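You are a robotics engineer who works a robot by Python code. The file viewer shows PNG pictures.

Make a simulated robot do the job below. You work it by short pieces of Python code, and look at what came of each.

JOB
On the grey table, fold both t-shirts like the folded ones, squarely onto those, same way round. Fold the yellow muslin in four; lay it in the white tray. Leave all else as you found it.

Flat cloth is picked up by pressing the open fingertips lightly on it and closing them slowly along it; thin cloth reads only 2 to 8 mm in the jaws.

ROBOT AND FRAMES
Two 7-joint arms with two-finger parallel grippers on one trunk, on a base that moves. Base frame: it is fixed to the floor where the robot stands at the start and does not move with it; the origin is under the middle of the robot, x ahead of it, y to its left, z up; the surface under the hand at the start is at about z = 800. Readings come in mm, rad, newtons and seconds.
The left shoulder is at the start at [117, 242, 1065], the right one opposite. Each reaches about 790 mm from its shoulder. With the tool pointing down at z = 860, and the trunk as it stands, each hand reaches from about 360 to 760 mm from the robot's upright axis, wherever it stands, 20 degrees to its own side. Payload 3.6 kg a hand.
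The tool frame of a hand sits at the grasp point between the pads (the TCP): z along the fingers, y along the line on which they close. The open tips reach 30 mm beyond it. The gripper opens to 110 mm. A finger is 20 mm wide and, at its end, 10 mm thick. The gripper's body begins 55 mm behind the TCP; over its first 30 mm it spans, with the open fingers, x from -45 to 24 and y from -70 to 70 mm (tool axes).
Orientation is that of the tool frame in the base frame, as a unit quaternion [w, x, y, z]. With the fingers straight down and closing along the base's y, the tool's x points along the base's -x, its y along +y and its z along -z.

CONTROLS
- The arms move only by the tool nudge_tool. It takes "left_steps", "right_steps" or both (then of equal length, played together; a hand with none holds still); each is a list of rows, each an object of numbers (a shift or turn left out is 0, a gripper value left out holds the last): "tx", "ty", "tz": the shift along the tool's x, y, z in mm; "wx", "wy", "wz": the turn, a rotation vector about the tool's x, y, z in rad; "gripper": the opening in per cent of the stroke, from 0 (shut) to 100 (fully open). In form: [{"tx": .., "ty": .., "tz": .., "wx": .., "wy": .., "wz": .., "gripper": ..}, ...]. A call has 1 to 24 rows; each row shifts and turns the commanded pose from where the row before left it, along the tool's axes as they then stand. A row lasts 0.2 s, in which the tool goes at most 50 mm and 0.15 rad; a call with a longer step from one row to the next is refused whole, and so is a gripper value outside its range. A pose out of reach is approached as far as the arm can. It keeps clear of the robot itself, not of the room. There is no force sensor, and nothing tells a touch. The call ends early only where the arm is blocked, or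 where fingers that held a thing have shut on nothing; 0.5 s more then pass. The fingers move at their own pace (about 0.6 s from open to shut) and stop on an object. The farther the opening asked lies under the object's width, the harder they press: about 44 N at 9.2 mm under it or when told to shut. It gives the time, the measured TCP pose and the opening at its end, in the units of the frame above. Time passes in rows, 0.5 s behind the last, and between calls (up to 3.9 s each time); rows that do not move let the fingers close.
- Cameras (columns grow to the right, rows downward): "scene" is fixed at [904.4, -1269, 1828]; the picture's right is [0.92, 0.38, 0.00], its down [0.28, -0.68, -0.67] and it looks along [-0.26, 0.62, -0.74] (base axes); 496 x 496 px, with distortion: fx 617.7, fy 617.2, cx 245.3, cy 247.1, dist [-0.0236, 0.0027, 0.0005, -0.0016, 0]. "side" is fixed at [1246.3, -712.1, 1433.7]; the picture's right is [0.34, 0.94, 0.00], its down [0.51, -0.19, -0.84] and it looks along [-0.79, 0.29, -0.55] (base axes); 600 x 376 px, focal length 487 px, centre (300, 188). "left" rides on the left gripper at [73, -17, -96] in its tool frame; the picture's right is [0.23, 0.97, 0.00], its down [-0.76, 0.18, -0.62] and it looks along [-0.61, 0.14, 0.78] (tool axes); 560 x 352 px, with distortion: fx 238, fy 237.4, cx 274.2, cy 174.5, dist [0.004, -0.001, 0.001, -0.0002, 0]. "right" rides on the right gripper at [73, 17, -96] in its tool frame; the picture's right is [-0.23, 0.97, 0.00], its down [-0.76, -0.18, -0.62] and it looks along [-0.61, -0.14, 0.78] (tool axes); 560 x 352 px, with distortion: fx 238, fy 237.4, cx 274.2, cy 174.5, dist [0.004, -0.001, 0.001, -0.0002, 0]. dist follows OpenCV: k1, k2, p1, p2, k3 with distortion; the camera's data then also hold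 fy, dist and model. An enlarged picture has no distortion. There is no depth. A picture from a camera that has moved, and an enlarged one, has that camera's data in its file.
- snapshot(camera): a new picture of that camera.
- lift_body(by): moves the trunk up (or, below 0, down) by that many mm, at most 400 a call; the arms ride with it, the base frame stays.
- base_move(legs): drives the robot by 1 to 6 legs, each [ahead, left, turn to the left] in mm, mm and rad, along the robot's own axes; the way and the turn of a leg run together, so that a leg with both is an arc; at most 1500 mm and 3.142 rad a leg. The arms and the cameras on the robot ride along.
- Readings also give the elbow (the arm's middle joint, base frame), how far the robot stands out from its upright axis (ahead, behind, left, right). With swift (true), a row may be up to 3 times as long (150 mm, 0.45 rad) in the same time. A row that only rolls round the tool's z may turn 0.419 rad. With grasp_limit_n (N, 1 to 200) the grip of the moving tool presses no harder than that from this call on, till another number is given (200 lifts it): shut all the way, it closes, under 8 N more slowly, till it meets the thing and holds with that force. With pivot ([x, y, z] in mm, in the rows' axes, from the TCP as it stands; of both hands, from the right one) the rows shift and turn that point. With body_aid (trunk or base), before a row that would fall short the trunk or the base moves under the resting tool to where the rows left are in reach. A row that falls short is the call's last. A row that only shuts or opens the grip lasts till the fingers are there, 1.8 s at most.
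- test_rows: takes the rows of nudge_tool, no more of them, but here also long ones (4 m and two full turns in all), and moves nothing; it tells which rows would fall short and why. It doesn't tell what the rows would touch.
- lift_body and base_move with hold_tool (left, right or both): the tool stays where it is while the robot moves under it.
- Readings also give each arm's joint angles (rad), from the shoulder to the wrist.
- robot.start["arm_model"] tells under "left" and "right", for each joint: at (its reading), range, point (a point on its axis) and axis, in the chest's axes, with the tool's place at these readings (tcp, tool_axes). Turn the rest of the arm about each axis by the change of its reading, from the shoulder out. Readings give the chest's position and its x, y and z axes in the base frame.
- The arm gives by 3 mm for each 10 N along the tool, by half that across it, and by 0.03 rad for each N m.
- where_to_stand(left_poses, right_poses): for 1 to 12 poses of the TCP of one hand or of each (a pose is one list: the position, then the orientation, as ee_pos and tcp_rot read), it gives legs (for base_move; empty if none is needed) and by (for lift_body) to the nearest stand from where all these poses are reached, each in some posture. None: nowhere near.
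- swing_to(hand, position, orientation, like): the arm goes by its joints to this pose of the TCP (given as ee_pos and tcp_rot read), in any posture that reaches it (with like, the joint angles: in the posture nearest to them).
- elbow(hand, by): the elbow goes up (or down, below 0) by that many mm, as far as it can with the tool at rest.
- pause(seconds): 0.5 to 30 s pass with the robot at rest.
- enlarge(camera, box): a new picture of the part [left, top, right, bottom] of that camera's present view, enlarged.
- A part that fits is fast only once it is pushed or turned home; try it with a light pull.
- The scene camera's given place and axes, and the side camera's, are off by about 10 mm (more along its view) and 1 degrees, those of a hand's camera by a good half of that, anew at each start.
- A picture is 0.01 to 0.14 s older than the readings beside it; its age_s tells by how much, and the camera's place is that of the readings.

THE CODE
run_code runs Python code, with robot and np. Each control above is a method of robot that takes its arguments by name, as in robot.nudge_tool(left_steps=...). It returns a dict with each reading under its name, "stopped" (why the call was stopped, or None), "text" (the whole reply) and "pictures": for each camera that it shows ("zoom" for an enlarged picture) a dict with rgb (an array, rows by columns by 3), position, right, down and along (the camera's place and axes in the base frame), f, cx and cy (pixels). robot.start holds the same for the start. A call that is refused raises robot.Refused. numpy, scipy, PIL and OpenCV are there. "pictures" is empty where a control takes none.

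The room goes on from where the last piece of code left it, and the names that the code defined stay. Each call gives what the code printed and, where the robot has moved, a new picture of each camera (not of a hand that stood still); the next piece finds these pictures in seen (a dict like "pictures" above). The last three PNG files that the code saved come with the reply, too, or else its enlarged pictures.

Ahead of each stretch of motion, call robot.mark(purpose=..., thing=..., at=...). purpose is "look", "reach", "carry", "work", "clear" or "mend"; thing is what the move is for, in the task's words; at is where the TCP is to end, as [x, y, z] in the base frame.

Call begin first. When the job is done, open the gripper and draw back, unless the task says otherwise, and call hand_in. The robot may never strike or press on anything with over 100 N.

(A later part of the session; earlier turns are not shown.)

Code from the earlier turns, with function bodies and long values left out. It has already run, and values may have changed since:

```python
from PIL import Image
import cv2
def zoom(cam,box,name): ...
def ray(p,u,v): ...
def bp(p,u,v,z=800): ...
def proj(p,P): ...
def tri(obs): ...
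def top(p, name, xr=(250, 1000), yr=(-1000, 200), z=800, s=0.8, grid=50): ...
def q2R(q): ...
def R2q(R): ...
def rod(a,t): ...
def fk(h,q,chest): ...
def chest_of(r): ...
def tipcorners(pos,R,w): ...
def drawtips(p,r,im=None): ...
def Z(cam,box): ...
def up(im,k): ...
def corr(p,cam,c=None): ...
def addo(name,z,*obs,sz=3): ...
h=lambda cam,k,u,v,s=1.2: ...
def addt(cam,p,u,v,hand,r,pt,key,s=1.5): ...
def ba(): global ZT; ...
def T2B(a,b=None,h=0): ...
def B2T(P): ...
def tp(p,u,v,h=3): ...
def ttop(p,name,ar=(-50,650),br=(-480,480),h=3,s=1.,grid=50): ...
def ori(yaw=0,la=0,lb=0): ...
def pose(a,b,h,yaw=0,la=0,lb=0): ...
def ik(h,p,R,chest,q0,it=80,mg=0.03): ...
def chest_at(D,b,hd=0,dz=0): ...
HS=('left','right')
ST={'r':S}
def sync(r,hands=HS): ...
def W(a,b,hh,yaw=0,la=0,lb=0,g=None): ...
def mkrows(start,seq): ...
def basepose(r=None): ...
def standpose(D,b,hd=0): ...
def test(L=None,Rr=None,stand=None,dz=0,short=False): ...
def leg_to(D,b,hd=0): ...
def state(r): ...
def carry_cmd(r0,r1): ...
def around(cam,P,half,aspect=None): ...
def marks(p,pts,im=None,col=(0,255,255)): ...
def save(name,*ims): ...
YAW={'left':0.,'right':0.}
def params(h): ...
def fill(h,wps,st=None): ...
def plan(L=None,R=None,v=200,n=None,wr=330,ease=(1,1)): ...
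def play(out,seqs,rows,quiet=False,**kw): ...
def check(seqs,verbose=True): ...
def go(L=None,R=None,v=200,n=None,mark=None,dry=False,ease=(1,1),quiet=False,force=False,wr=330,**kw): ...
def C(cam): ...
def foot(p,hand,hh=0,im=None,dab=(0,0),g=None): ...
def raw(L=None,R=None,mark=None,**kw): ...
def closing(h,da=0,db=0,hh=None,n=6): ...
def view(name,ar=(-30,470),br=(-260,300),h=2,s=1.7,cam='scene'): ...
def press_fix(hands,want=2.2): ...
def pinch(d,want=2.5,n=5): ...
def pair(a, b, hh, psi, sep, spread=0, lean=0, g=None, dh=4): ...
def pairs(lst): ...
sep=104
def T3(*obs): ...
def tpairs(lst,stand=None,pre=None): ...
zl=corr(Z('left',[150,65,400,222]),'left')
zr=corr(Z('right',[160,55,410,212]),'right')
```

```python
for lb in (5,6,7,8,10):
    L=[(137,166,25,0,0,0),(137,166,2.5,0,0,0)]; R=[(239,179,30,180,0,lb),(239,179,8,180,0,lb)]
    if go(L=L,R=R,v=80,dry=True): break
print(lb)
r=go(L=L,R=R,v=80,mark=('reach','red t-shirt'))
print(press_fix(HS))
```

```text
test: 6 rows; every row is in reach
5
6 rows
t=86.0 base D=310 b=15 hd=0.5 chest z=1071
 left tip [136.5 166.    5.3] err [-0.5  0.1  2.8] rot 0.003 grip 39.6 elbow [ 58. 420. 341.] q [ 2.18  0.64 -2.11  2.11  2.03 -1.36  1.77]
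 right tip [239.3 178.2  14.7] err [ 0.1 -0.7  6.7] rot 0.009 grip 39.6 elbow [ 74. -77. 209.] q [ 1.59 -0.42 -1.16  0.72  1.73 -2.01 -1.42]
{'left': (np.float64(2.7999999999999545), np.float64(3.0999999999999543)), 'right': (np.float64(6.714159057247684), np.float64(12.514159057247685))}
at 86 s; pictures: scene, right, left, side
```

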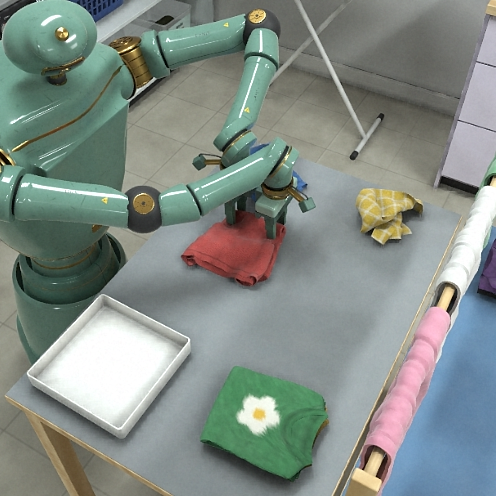

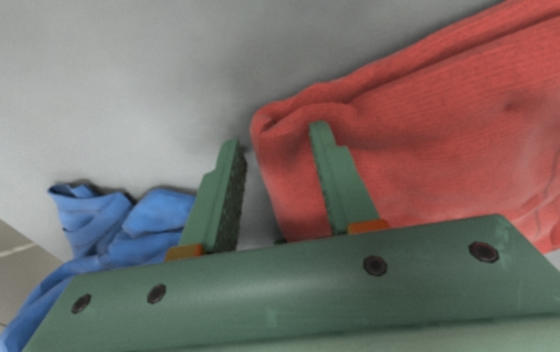

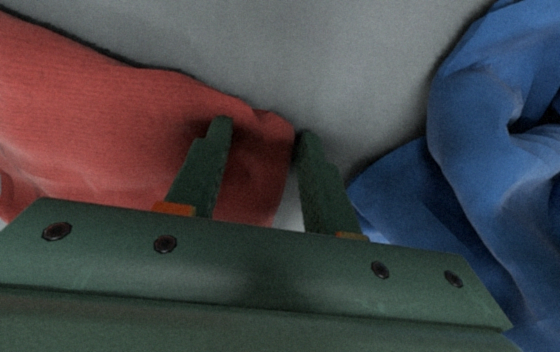

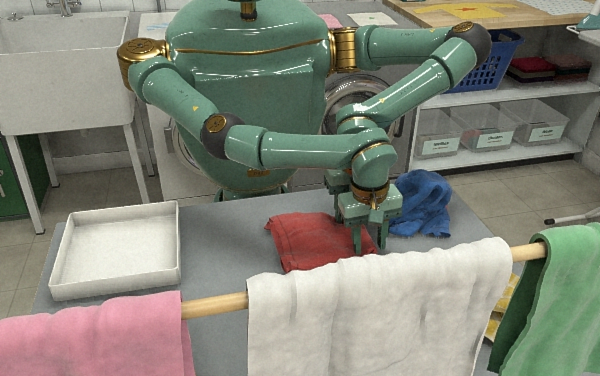

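```python
r=pinch({'left':(0,-8),'right':(0,-9)},2.5,6)
zl=Z('left',[170,55,380,187]); zr=Z('right',[180,55,390,187]); save('z2',zl['rgb'],zr['rgb'])
```

```text
8 rows
t=91.7 base D=310 b=15 hd=0.5 chest z=1070
 left tip [136.5 158.9   5.4] err [-0.5  1.   2.6] rot 0.005 grip 4.8 elbow [ 62. 414. 341.] q [ 2.18  0.61 -2.1   2.11  2.03 -1.35  1.78]
 right tip [238.8 171.4  14.5] err [-0.3  1.3  2.3] rot 0.003 grip 8.4 elbow [ 80. -89. 201.] q [ 1.57 -0.37 -1.16  0.79  1.75 -2.03 -1.38]
at 92 s; pictures: scene, right, left, side, z2.png
```

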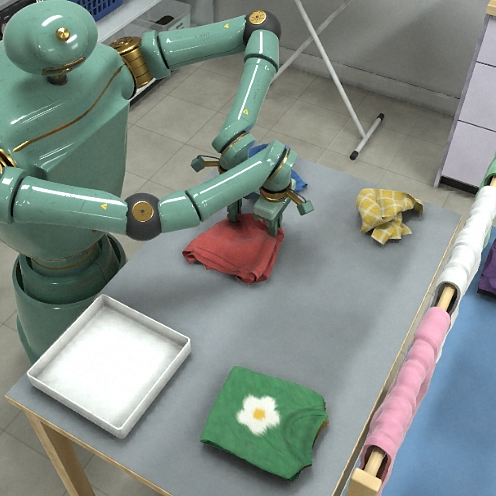

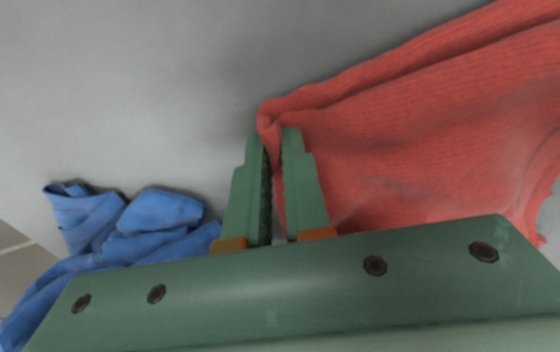

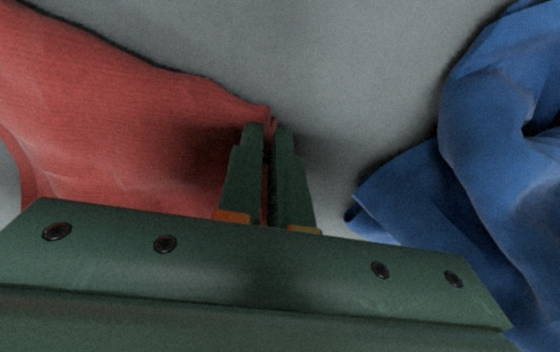

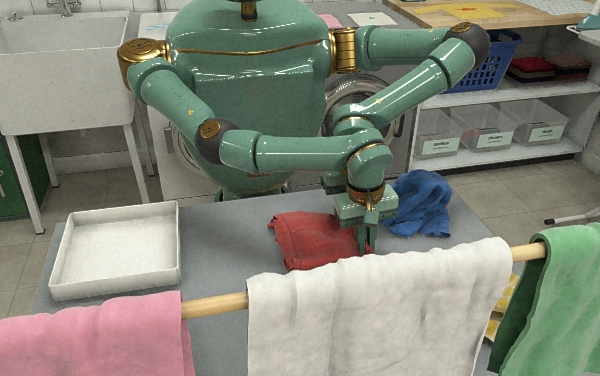

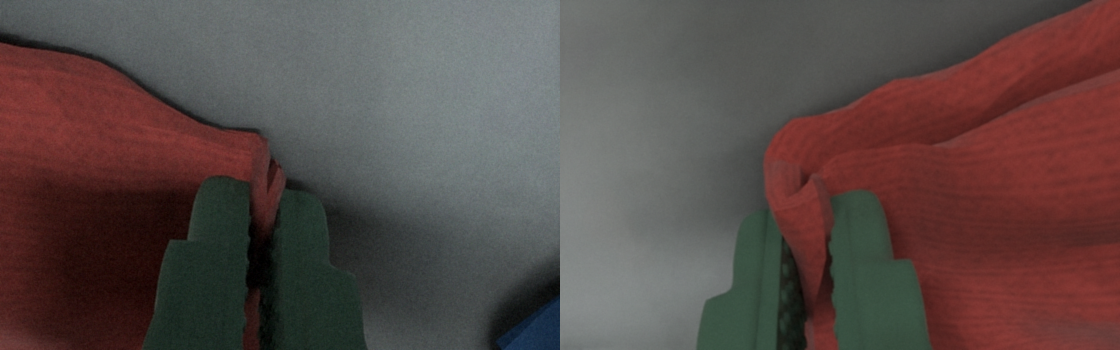

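```python
sep=105
p=[(188,152,45,93,103,0,3),(188,120,130,91,sep,0,1),(180,98,212,84,sep),(110,55,224,42,sep),(20,20,218,0,sep)]
r=go(**pairs(p),v=200,mark=('work','red t-shirt'))
za=corr(Z('scene',[100,135,240,275]),'scene'); zb=corr(Z('side',[190,90,370,220]),'side')
save('z1',up(za['rgb'],1.3),up(zb['rgb'],1.5))
```

```text
20 rows
t=96.4 base D=310 b=15 hd=0.5 chest z=1070
 left tip [ 19.7  72.2 218.5] err [-0.3 -0.3  0.5] rot 0.004 grip 4.8 elbow [ 57. 359. 418.] q [ 2.38  0.43 -1.42  2.18  2.8  -1.93  0.84]
 right tip [ 20.9 -33.  221.6] err [ 0.9 -0.4 -0.4] rot 0.003 grip 8.0 elbow [  39. -321.  456.] q [ 2.54  0.39 -1.57  2.14  2.8  -1.76  0.69]
at 96 s; pictures: scene, right, left, side, z1.png
```

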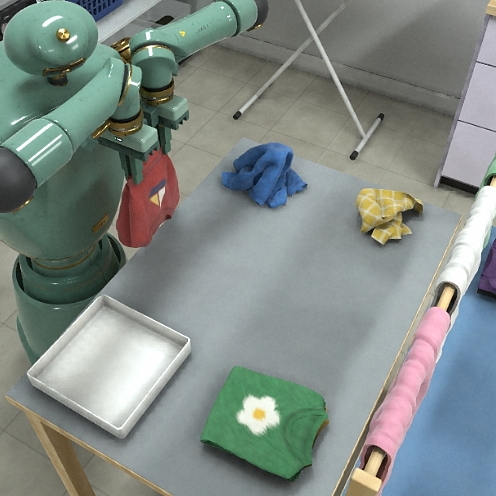

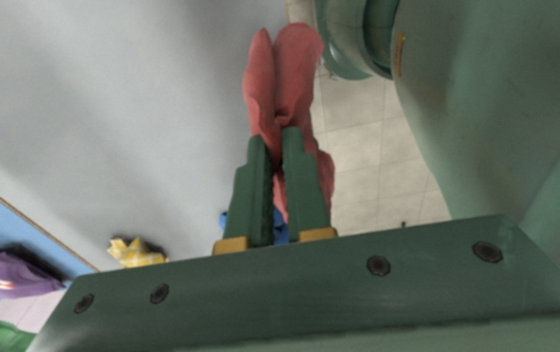

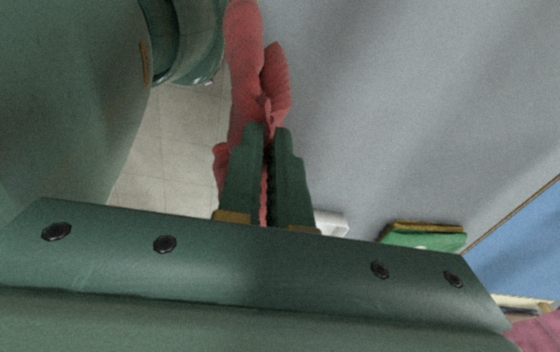

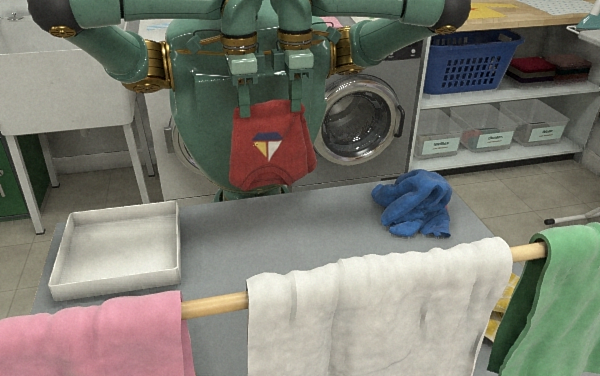

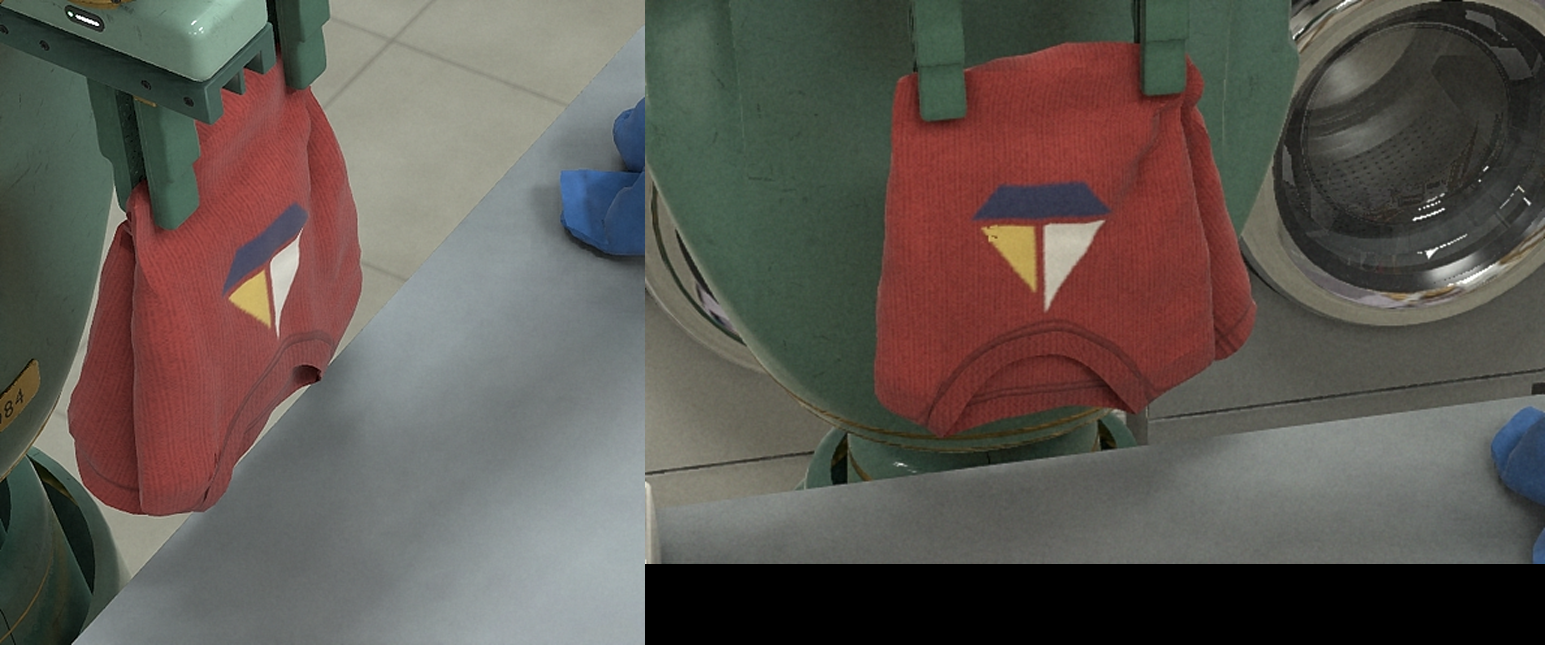

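```python
p=[(20,19,185,0,sep),(36,17,168,0,sep),(105,15,158,0,sep),(155,15,130,0,sep),(208,15,76,0,sep),(246,15,24,0,sep)]
r=go(**pairs(p),v=150,mark=('work','red t-shirt'))
z=view('t1',ar=(20,320),br=(-130,170),h=12,s=2); save('z1',up(Z('scene',[140,195,280,320])['rgb'],1.5))
```

```text
13 rows
t=101.1 base D=310 b=15 hd=0.5 chest z=1069
 left tip [245.6  68.4  23.8] err [-0.4  0.9 -0.2] rot 0.003 grip 4.8 elbow [109. 324. 240.] q [ 1.76  0.31 -1.51  1.51  2.12 -1.95  0.25]
 right tip [246.3 -38.1  27.8] err [ 0.4 -0.6 -0.2] rot 0.003 grip 8.0 elbow [ 114. -294.  281.] q [ 1.92  0.3  -1.72  1.5   2.18 -1.74  0.16]
at 101 s; pictures: scene, right, left, side, t1.png, z1.png
```

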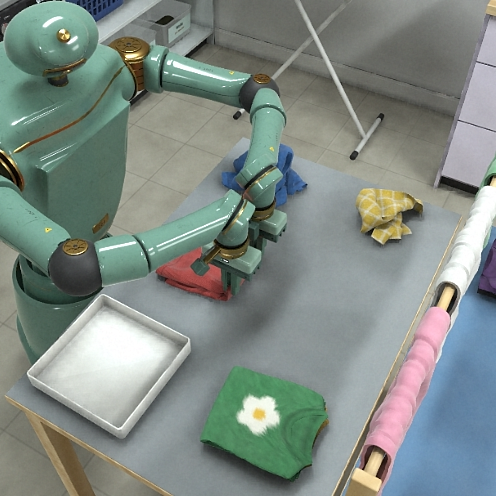

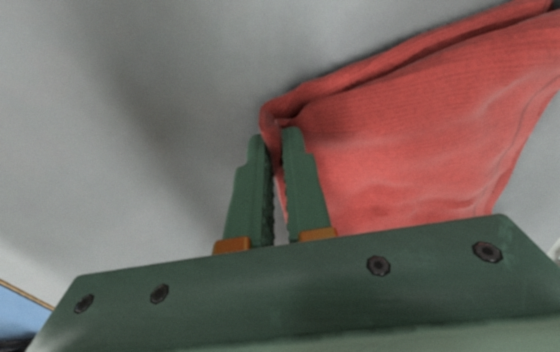

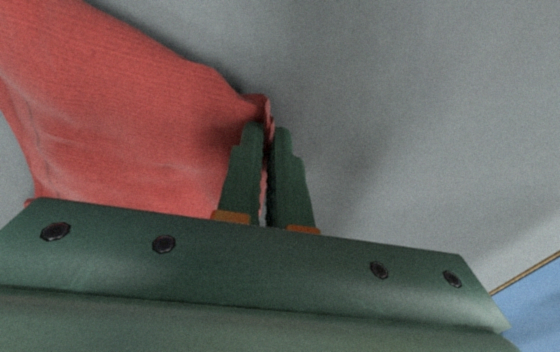

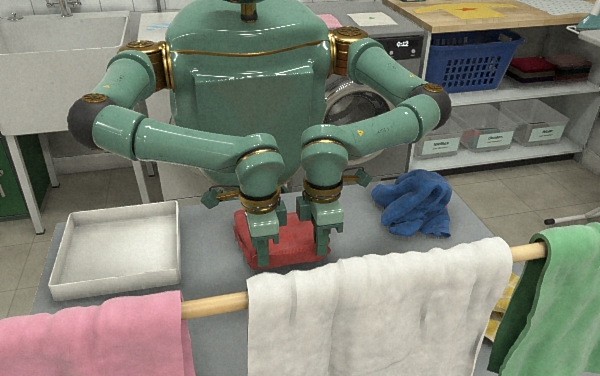

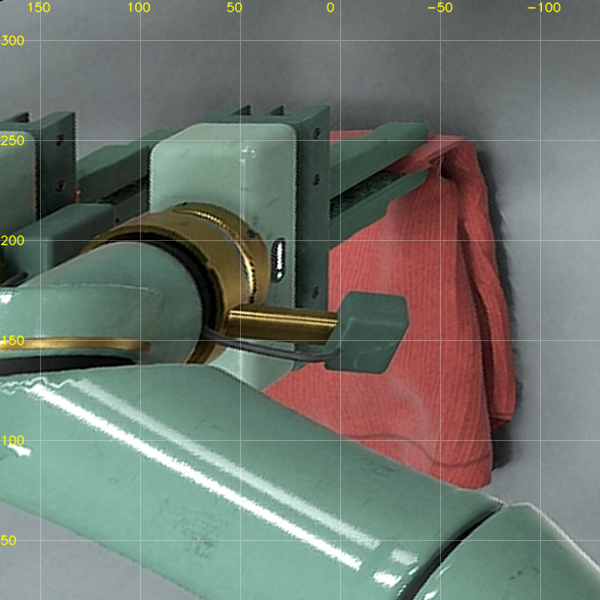

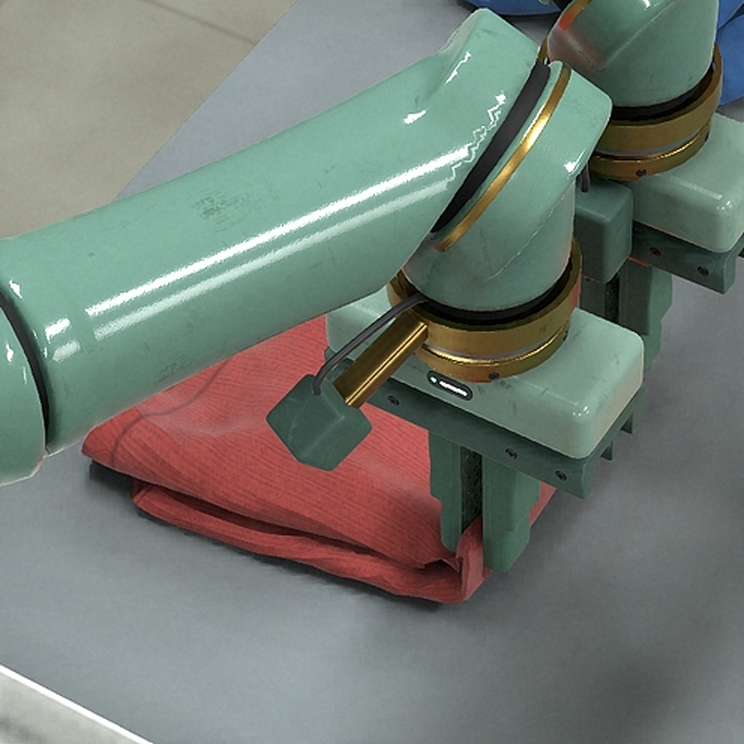

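```python
robot.mark(purpose='clear',thing='red t-shirt',at=[float(x) for x in W(246,68,60,-90)[0]])
r=raw(**pairs([(247,15,22,0,sep,0,0,24),(249,15,26,0,sep,0,0,30),(251,15,42,0,sep,0,0,32),(245,15,66,0,sep+2,0,0,34)]),quiet=True)
r=go(**pairs([(190,15,90,0,118,0,0,36),(110,15,85,0,130,0,0,36),(85,15,68,0,135,0,0,36)]),v=220,ease=(0,1),mark=('reach','red t-shirt'))
z=view('t1',ar=(20,320),br=(-130,170),h=12,s=2); zs=corr(Z('side',[215,180,355,280]),'side'); ttop(zs,'t2',(20,320),(-130,170),12,2)
save('t1',np.array(Image.open('t1.png')),np.array(Image.open('t2.png')))
import os; os.remove('t2.png')
save('z1',up(Z('scene',[140,195,280,320])['rgb'],1.5),up(zs['rgb'],1.3))
```

```text
5 rows
t=104.1 base D=310 b=15 hd=0.5 chest z=1071
 left tip [84.6 82.3 68.1] err [-0.4 -0.1  0.1] rot 0.003 grip 36.8 elbow [ 93. 372. 291.] q [ 1.93  0.48 -1.58  2.18  2.26 -1.88  0.74]
 right tip [ 86.1 -52.9  71.7] err [ 1.1 -0.3 -0.3] rot 0.005 grip 36.8 elbow [  91. -337.  340.] q [ 2.12  0.45 -1.75  2.17  2.25 -1.66  0.63]
at 104 s; pictures: scene, right, left, side, t1.png, z1.png
```

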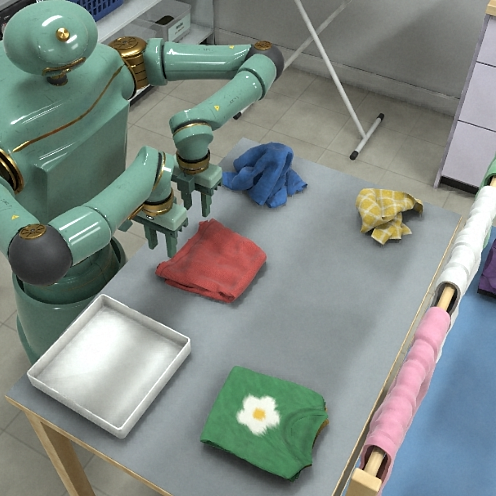

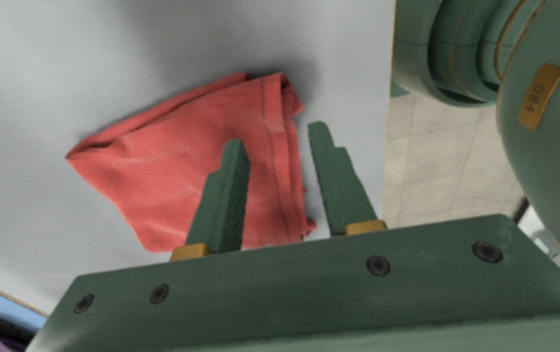

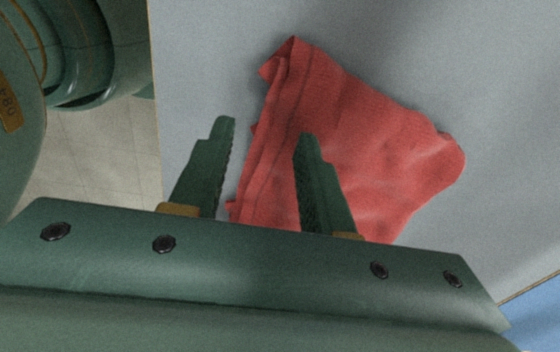

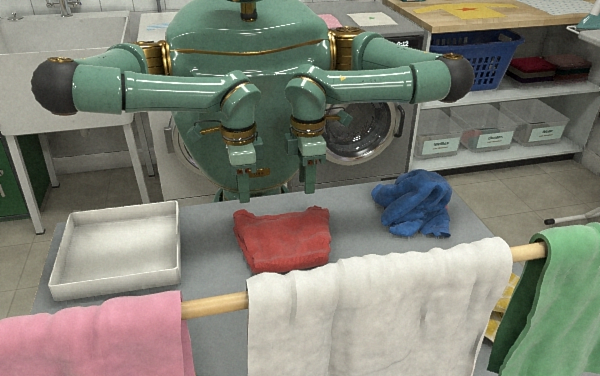

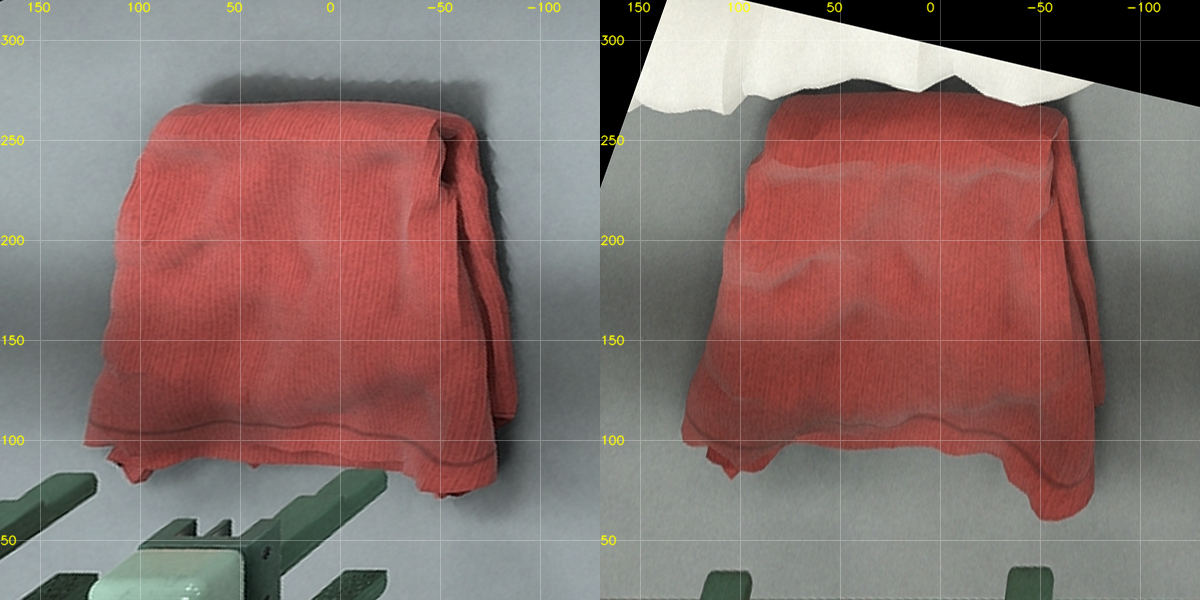

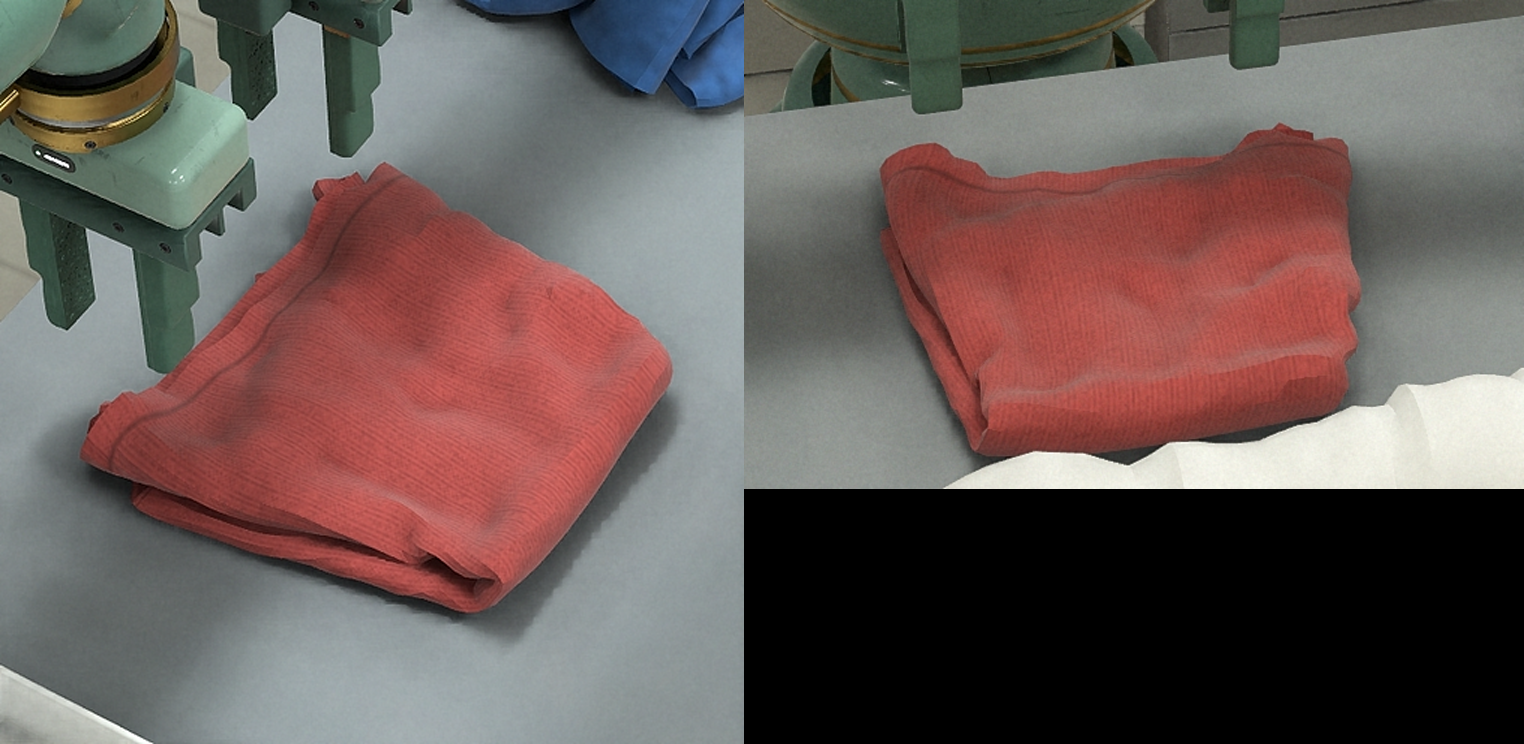

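```python
zl=corr(Z('left',[180,25,400,163]),'left'); zr=corr(Z('right',[170,50,390,188]),'right')
def gridon(p,ar,br,hh,step=10,im=None,k=1):
    im=up(p['rgb'],k) if im is None else im
    for a in np.arange(ar[0],ar[1]+1,step):
        for b in np.arange(br[0],br[1]+1,step):
            u,v=(proj(p,T2B(a,b,hh))[0]+.5)*k-.5
            if 0<=u<im.shape[1] and 0<=v<im.shape[0]:
                big=(a%50==0 and b%50==0); cv2.circle(im,(int(u),int(v)),3 if big else 1,(0,255,255),-1)
                if big: cv2.putText(im,'%d,%d'%(a,b),(int(u)+4,int(v)-3),0,.42,(255,255,0),1,cv2.LINE_AA)
    return im
save('z2',gridon(zl,(50,150),(0,150),8,k=1.6),gridon(zr,(50,150),(-100,50),12,k=1.6))
```

```text
at 104 s; pictures: z2.png
```

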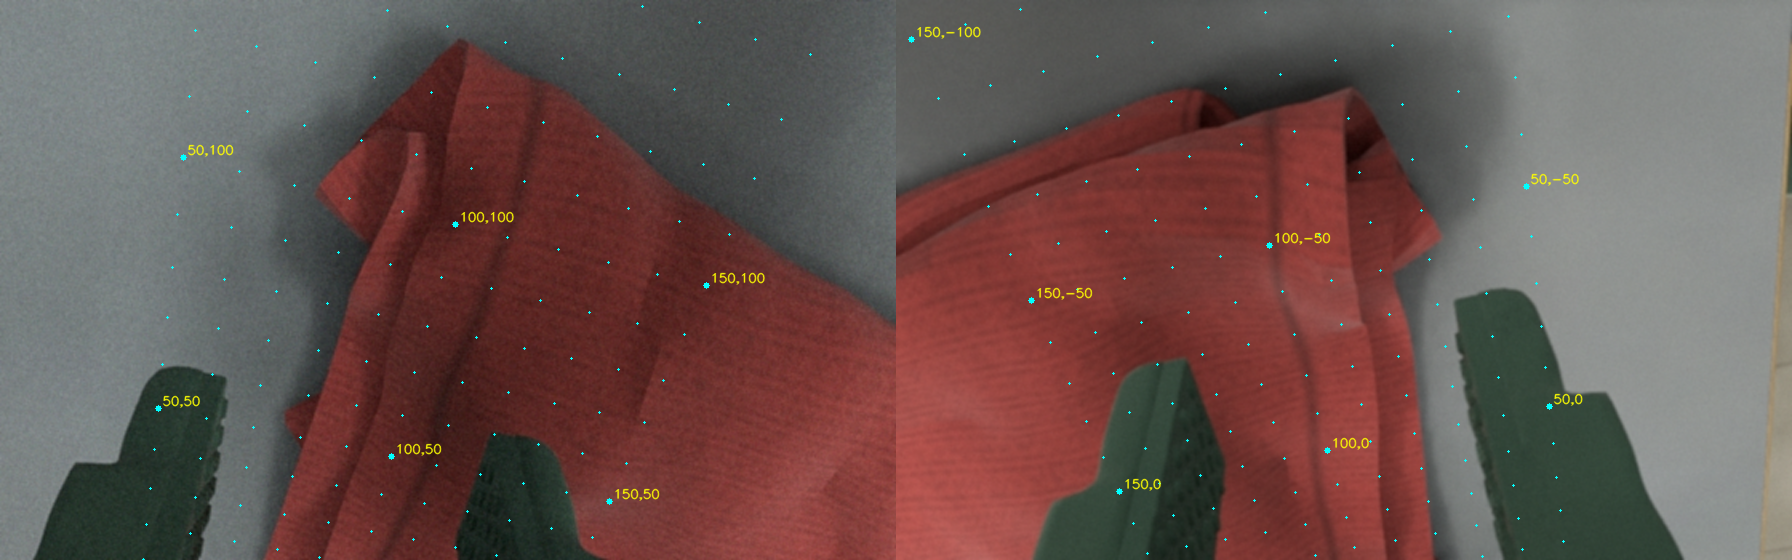

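```python
r=go(L=[(95,105,35,-90,0,0,40),(95,105,-1)],R=[(83,-64,40,90,0,0,38),(83,-64,8.5)],v=110,mark=('mend','red t-shirt'),quiet=True)
print(press_fix(HS))
pf=press_fix(HS,2.0)
hl=pf['left'][1] if pf['left'][0]>1.3 else params('left')[2]-2
hr=max(pf['right'][1],8.5)
r=raw(L=closing('left',14,0,hl,6),R=closing('right',14,0,hr,6))
zl=Z('left',[170,55,380,187]); zr=Z('right',[180,55,390,187]); save('z2',zl['rgb'],zr['rgb'])
```

```text
{'left': (np.float64(3.2000000000000455), np.float64(4.529709940470639e-14)), 'right': (np.float64(0.7000000000000455), np.float64(7.000000000000045))}
7 rows
t=108.0 base D=310 b=15 hd=0.5 chest z=1070
 left tip [107.5 105.3   2.1] err [-1.6  0.4  1.9] rot 0.004 grip 3.2 elbow [ 83. 394. 233.] q [ 1.74  0.55 -1.61  2.14  2.04 -1.87  0.61]
 right tip [ 96.6 -64.5   8.6] err [-0.3 -0.5  0.1] rot 0.003 grip 3.2 elbow [  96. -347.  292.] q [ 1.96  0.48 -1.82  2.15  2.03 -1.61  0.58]
at 108 s; pictures: scene, right, left, side, z2.png
```

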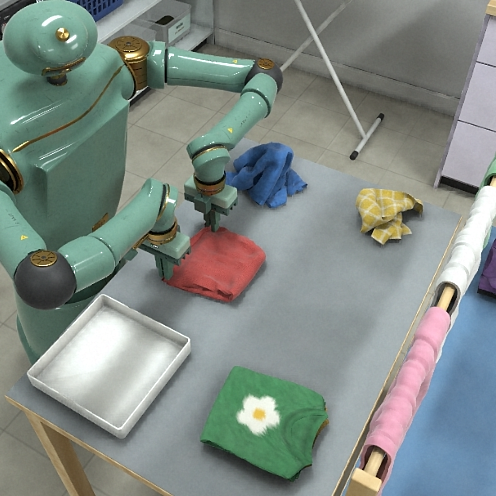

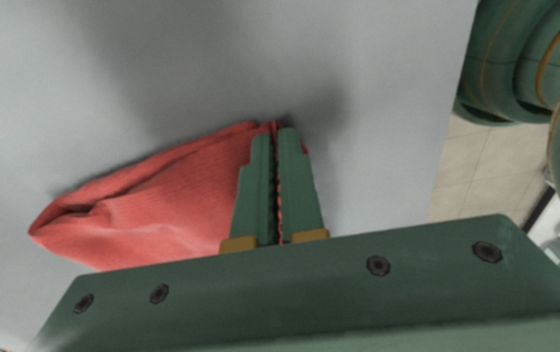

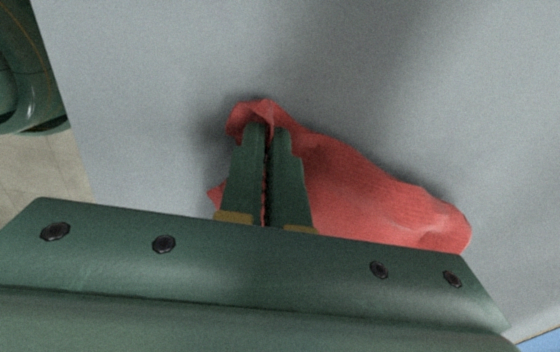

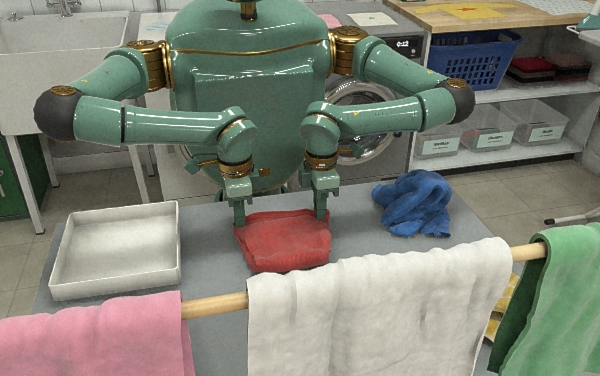

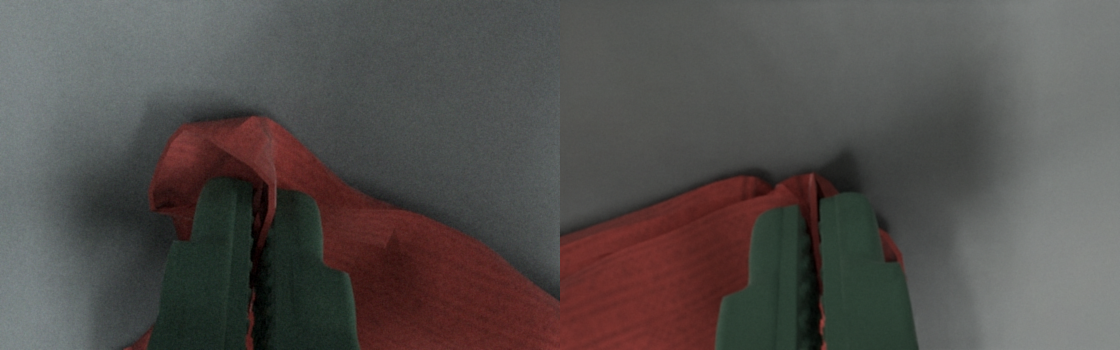

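```python
def drive(D,b,hd=0,hold=None,quiet=False):
    r0=ST['r']; kw=dict(hold_tool=hold) if hold else {}
    r=robot.base_move(legs=[leg_to(D,b,hd)],**kw); ST['r']=r
    dh=np.degrees(r['robot x, y, heading'][2]-r0['robot x, y, heading'][2])
    for h in HS:
        if hold not in (h,'both'): YAW[h]+=dh
    sync(r)
    if not quiet or r['stopped']: state(r)
    return r
r=go(L=[(118,105,35),(150,105,90),(195,105,125)],R=[(108,-64,40),(143,-63,95),(190,-62,130)],v=170,mark=('mend','red t-shirt'),quiet=True)
r=drive(240,15)
save('z1',up(Z('scene',[140,175,300,320])['rgb'],1.5))
```

```text
t=111.9 base D=242 b=8 hd=-0.2 chest z=1069
 left tip [264.5 100.4 125.4] err [0. 0. 0.] rot 0.000 grip 3.2 elbow [163. 369. 312.] q [ 2.    0.48 -1.51  1.78  2.43 -2.06  0.43]
 right tip [259.4 -67.5 129.6] err [0. 0. 0.] rot 0.000 grip 3.2 elbow [ 155. -337.  357.] q [ 2.18  0.44 -1.71  1.77  2.45 -1.83  0.32]
at 112 s; pictures: scene, right, left, side, z1.png
```

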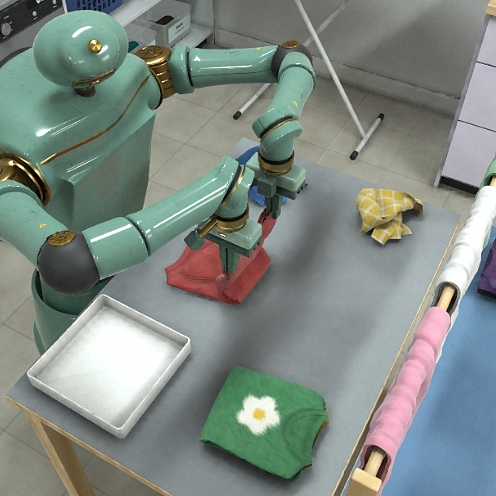

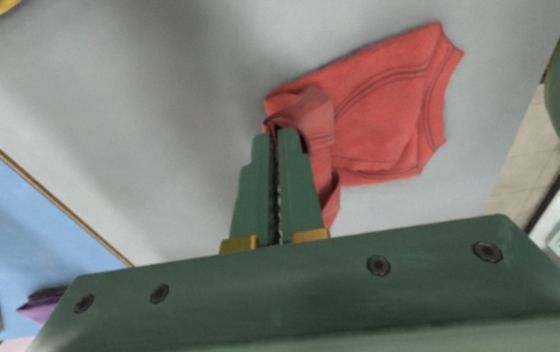

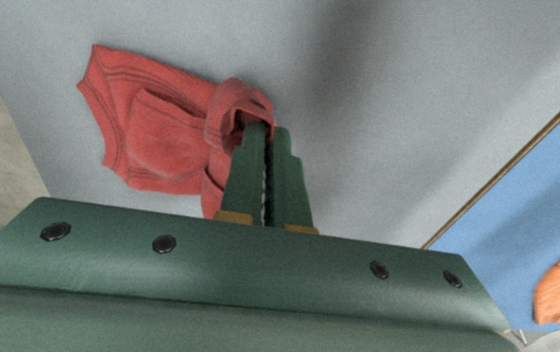

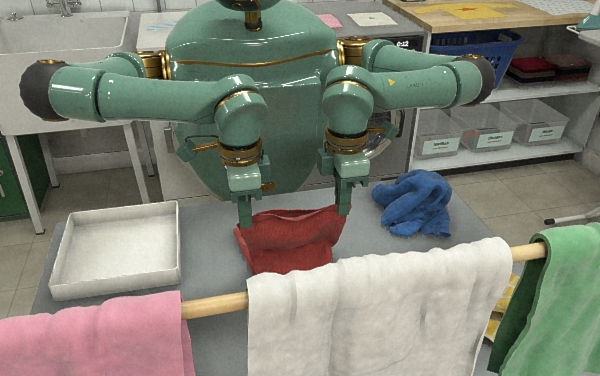

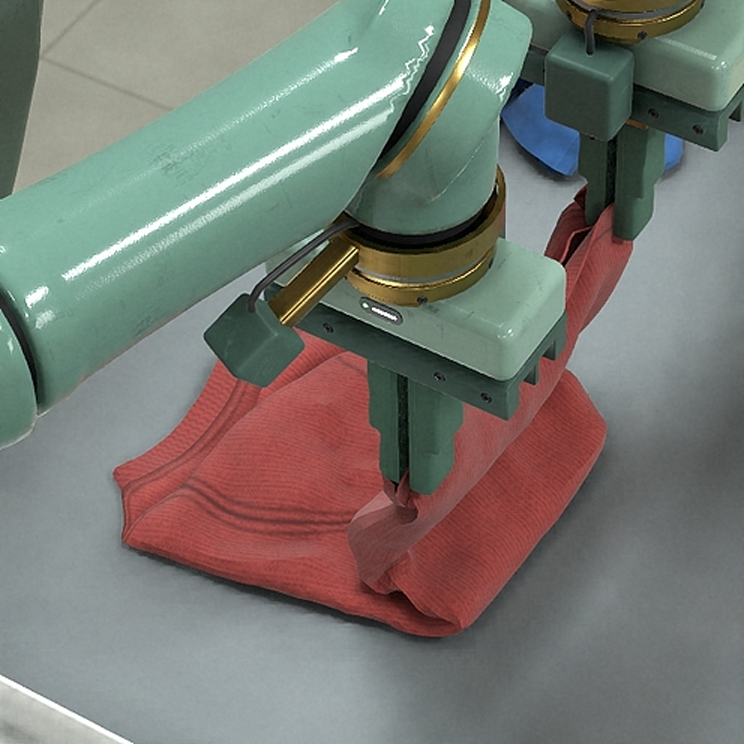

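```python
arc=[(300,160,0),(365,145,3),(428,80,8),(466,16,12)]
L=[(a,103+i*1.3,hh,-90,la,0) for i,(a,hh,la) in enumerate(arc)]; R=[(a+2,-63+i*1.6,hh+4,90,la,0) for i,(a,hh,la) in enumerate(arc)]
r=go(L=L,R=R,v=170,mark=('mend','red t-shirt'))
z=view('t1',ar=(50,520),br=(-130,170),h=8,s=1.7); save('z1',up(Z('scene',[150,205,370,370])['rgb'],1.8))
```

```text
11 rows
t=114.7 base D=242 b=8 hd=-0.2 chest z=1069
 left tip [466.6 106.7  15.7] err [ 0.7 -0.1 -0.2] rot 0.004 grip 3.2 elbow [187. 277. 225.] q [ 1.7   0.17 -1.38  0.91  1.77 -1.76 -0.3 ]
 right tip [467.7 -58.4  19.6] err [-0.2 -0.2 -0.3] rot 0.005 grip 3.2 elbow [ 188. -227.  254.] q [ 1.82  0.08 -1.63  0.81  1.94 -1.62 -0.34]
at 115 s; pictures: scene, right, left, side, t1.png, z1.png
```

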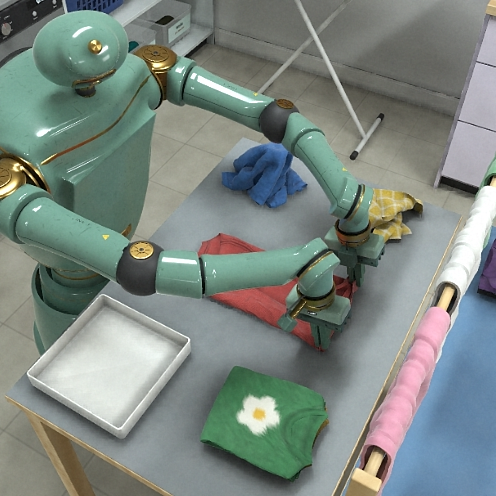

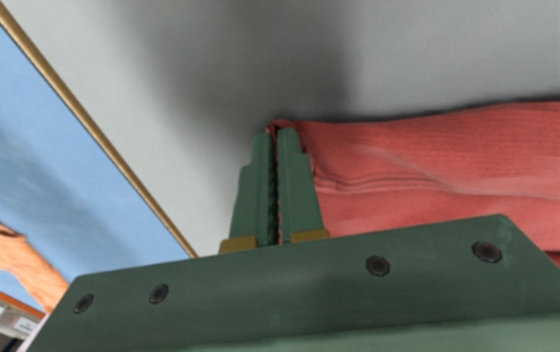

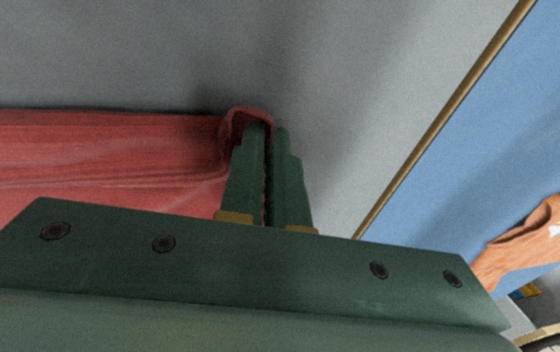

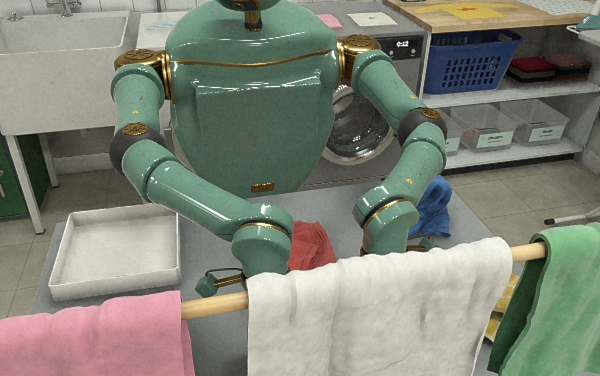

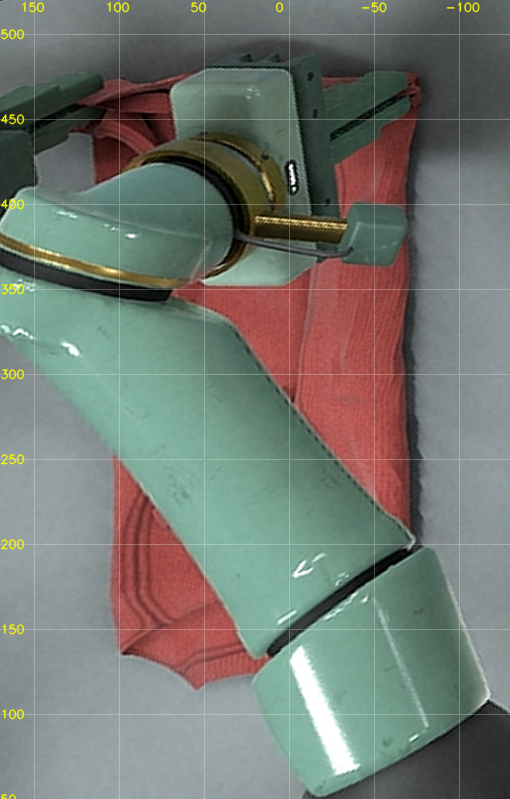

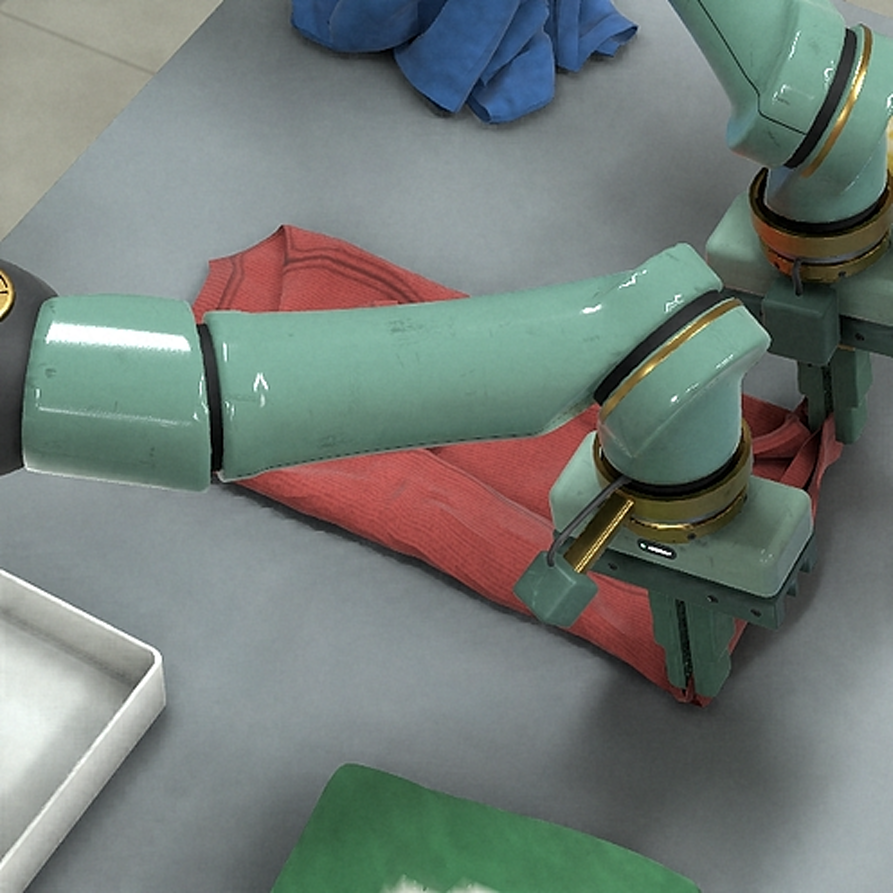

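```python
robot.mark(purpose='clear',thing='red t-shirt',at=[float(x) for x in W(495,107,45,-90,22)[0]])
L=[(469,107,15,None,13,None,14),(474,107,16,None,15,None,16),(486,107,22,None,19),(496,107,42,None,22)]
R=[(471,-58,19,None,13,None,14),(476,-58,20,None,15,None,16),(488,-58,26,None,19),(498,-58,46,None,22)]
if test([W(*x) for x in fill('left',L)[1:]],[W(*x) for x in fill('right',R)[1:]]):
    r=raw(L=L,R=R,quiet=True)
    r=go(L=[(480,105,85,-60,15,0,24),(440,100,95,-20,5,0,26),(430,100,85,0,0,0,28)],R=[(480,-80,100,70,15,0,24),(440,-150,135,30,5,0,26),(420,-190,140,10,0,0,28)],v=230,ease=(0,1),mark=('mend','red t-shirt','left'))
    z=view('t1',ar=(70,550),br=(-130,170),h=8,s=1.7); save('z1',up(Z('scene',[150,205,380,380])['rgb'],1.8))
```

```text
every row is in reach
13 rows
t=120.1 base D=242 b=8 hd=-0.2 chest z=1070
 left tip [430.8  99.8  85.1] err [ 0.9 -0.2  0.1] rot 0.005 grip 27.2 elbow [189. 257. 279.] q [ 1.88  0.11 -1.46  0.78  2.21 -2.06  1.38]
 right tip [ 419.4 -190.4  140.1] err [-0.7 -0.6  0.1] rot 0.006 grip 27.2 elbow [ 162. -326.  344.] q [ 2.14  0.4  -1.83  1.02  2.51 -1.94  1.04]
at 120 s; pictures: scene, right, left, side, t1.png, z1.png
```

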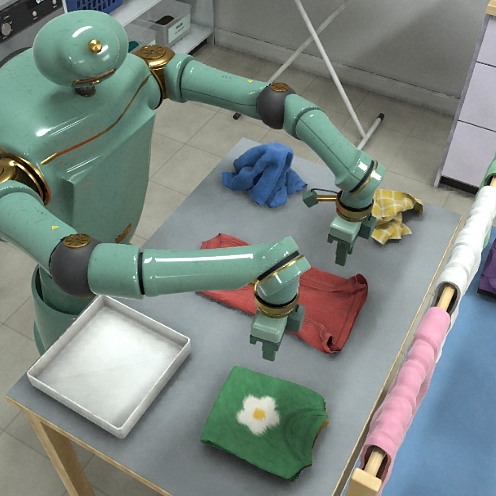

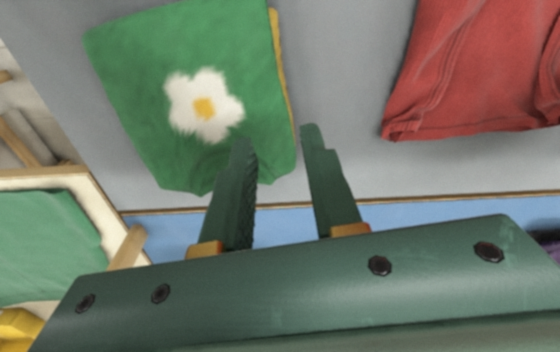

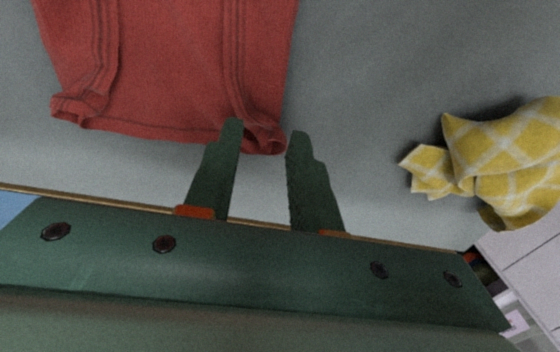

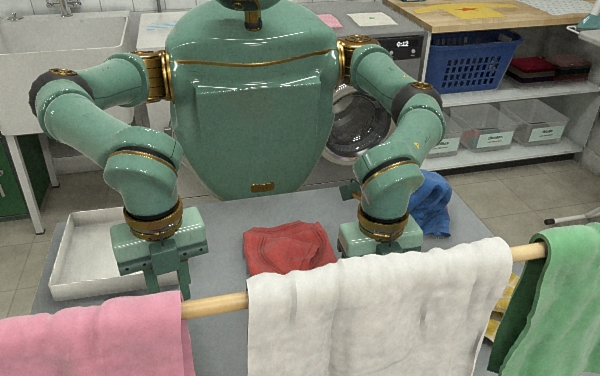

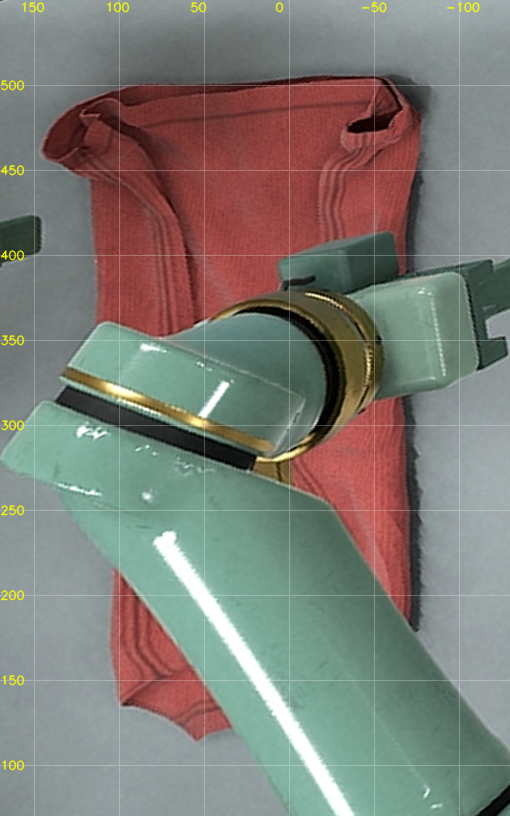

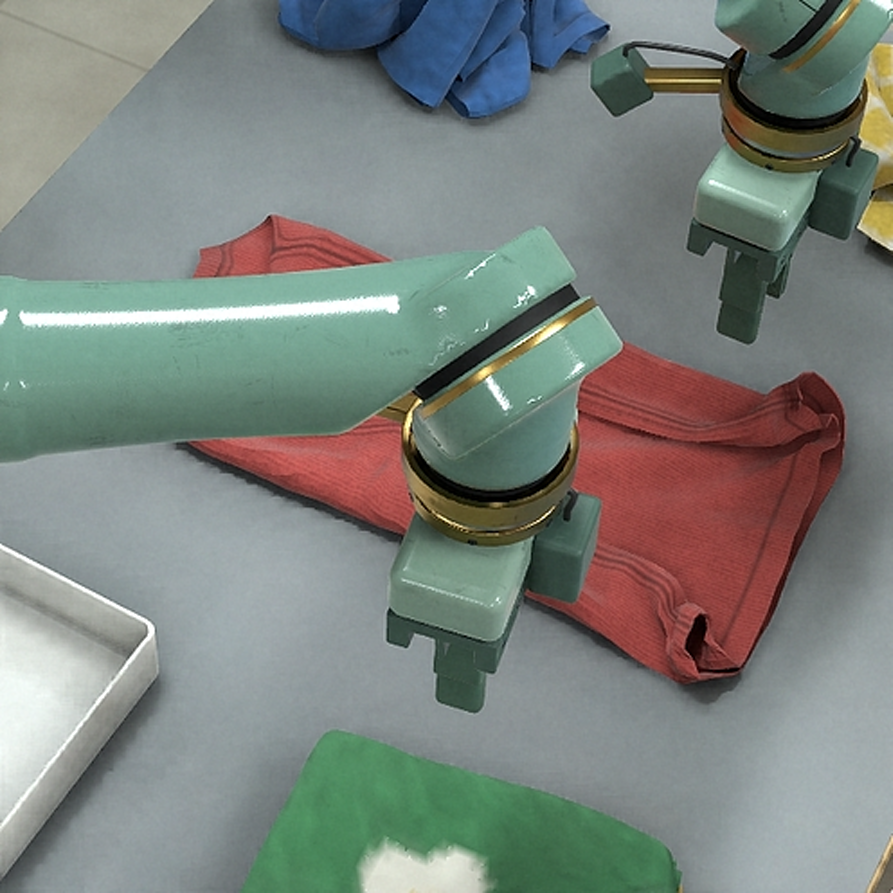

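```python
STK_R=corr(Z('right',[40,0,360,200]),'right')
za=corr(Z('scene',[295,255,385,365]),'scene'); zl=corr(Z('left',[20,40,310,200]),'left'); zr=corr(Z('right',[370,30,560,170]),'right')
save('z1',up(za['rgb'],2)); save('z2',up(zl['rgb'],1.7),up(zr['rgb'],1.7)); save('z3',up(STK_R['rgb'],1.7))
```

```text
at 120 s; pictures: z1.png, z2.png, z3.png
```

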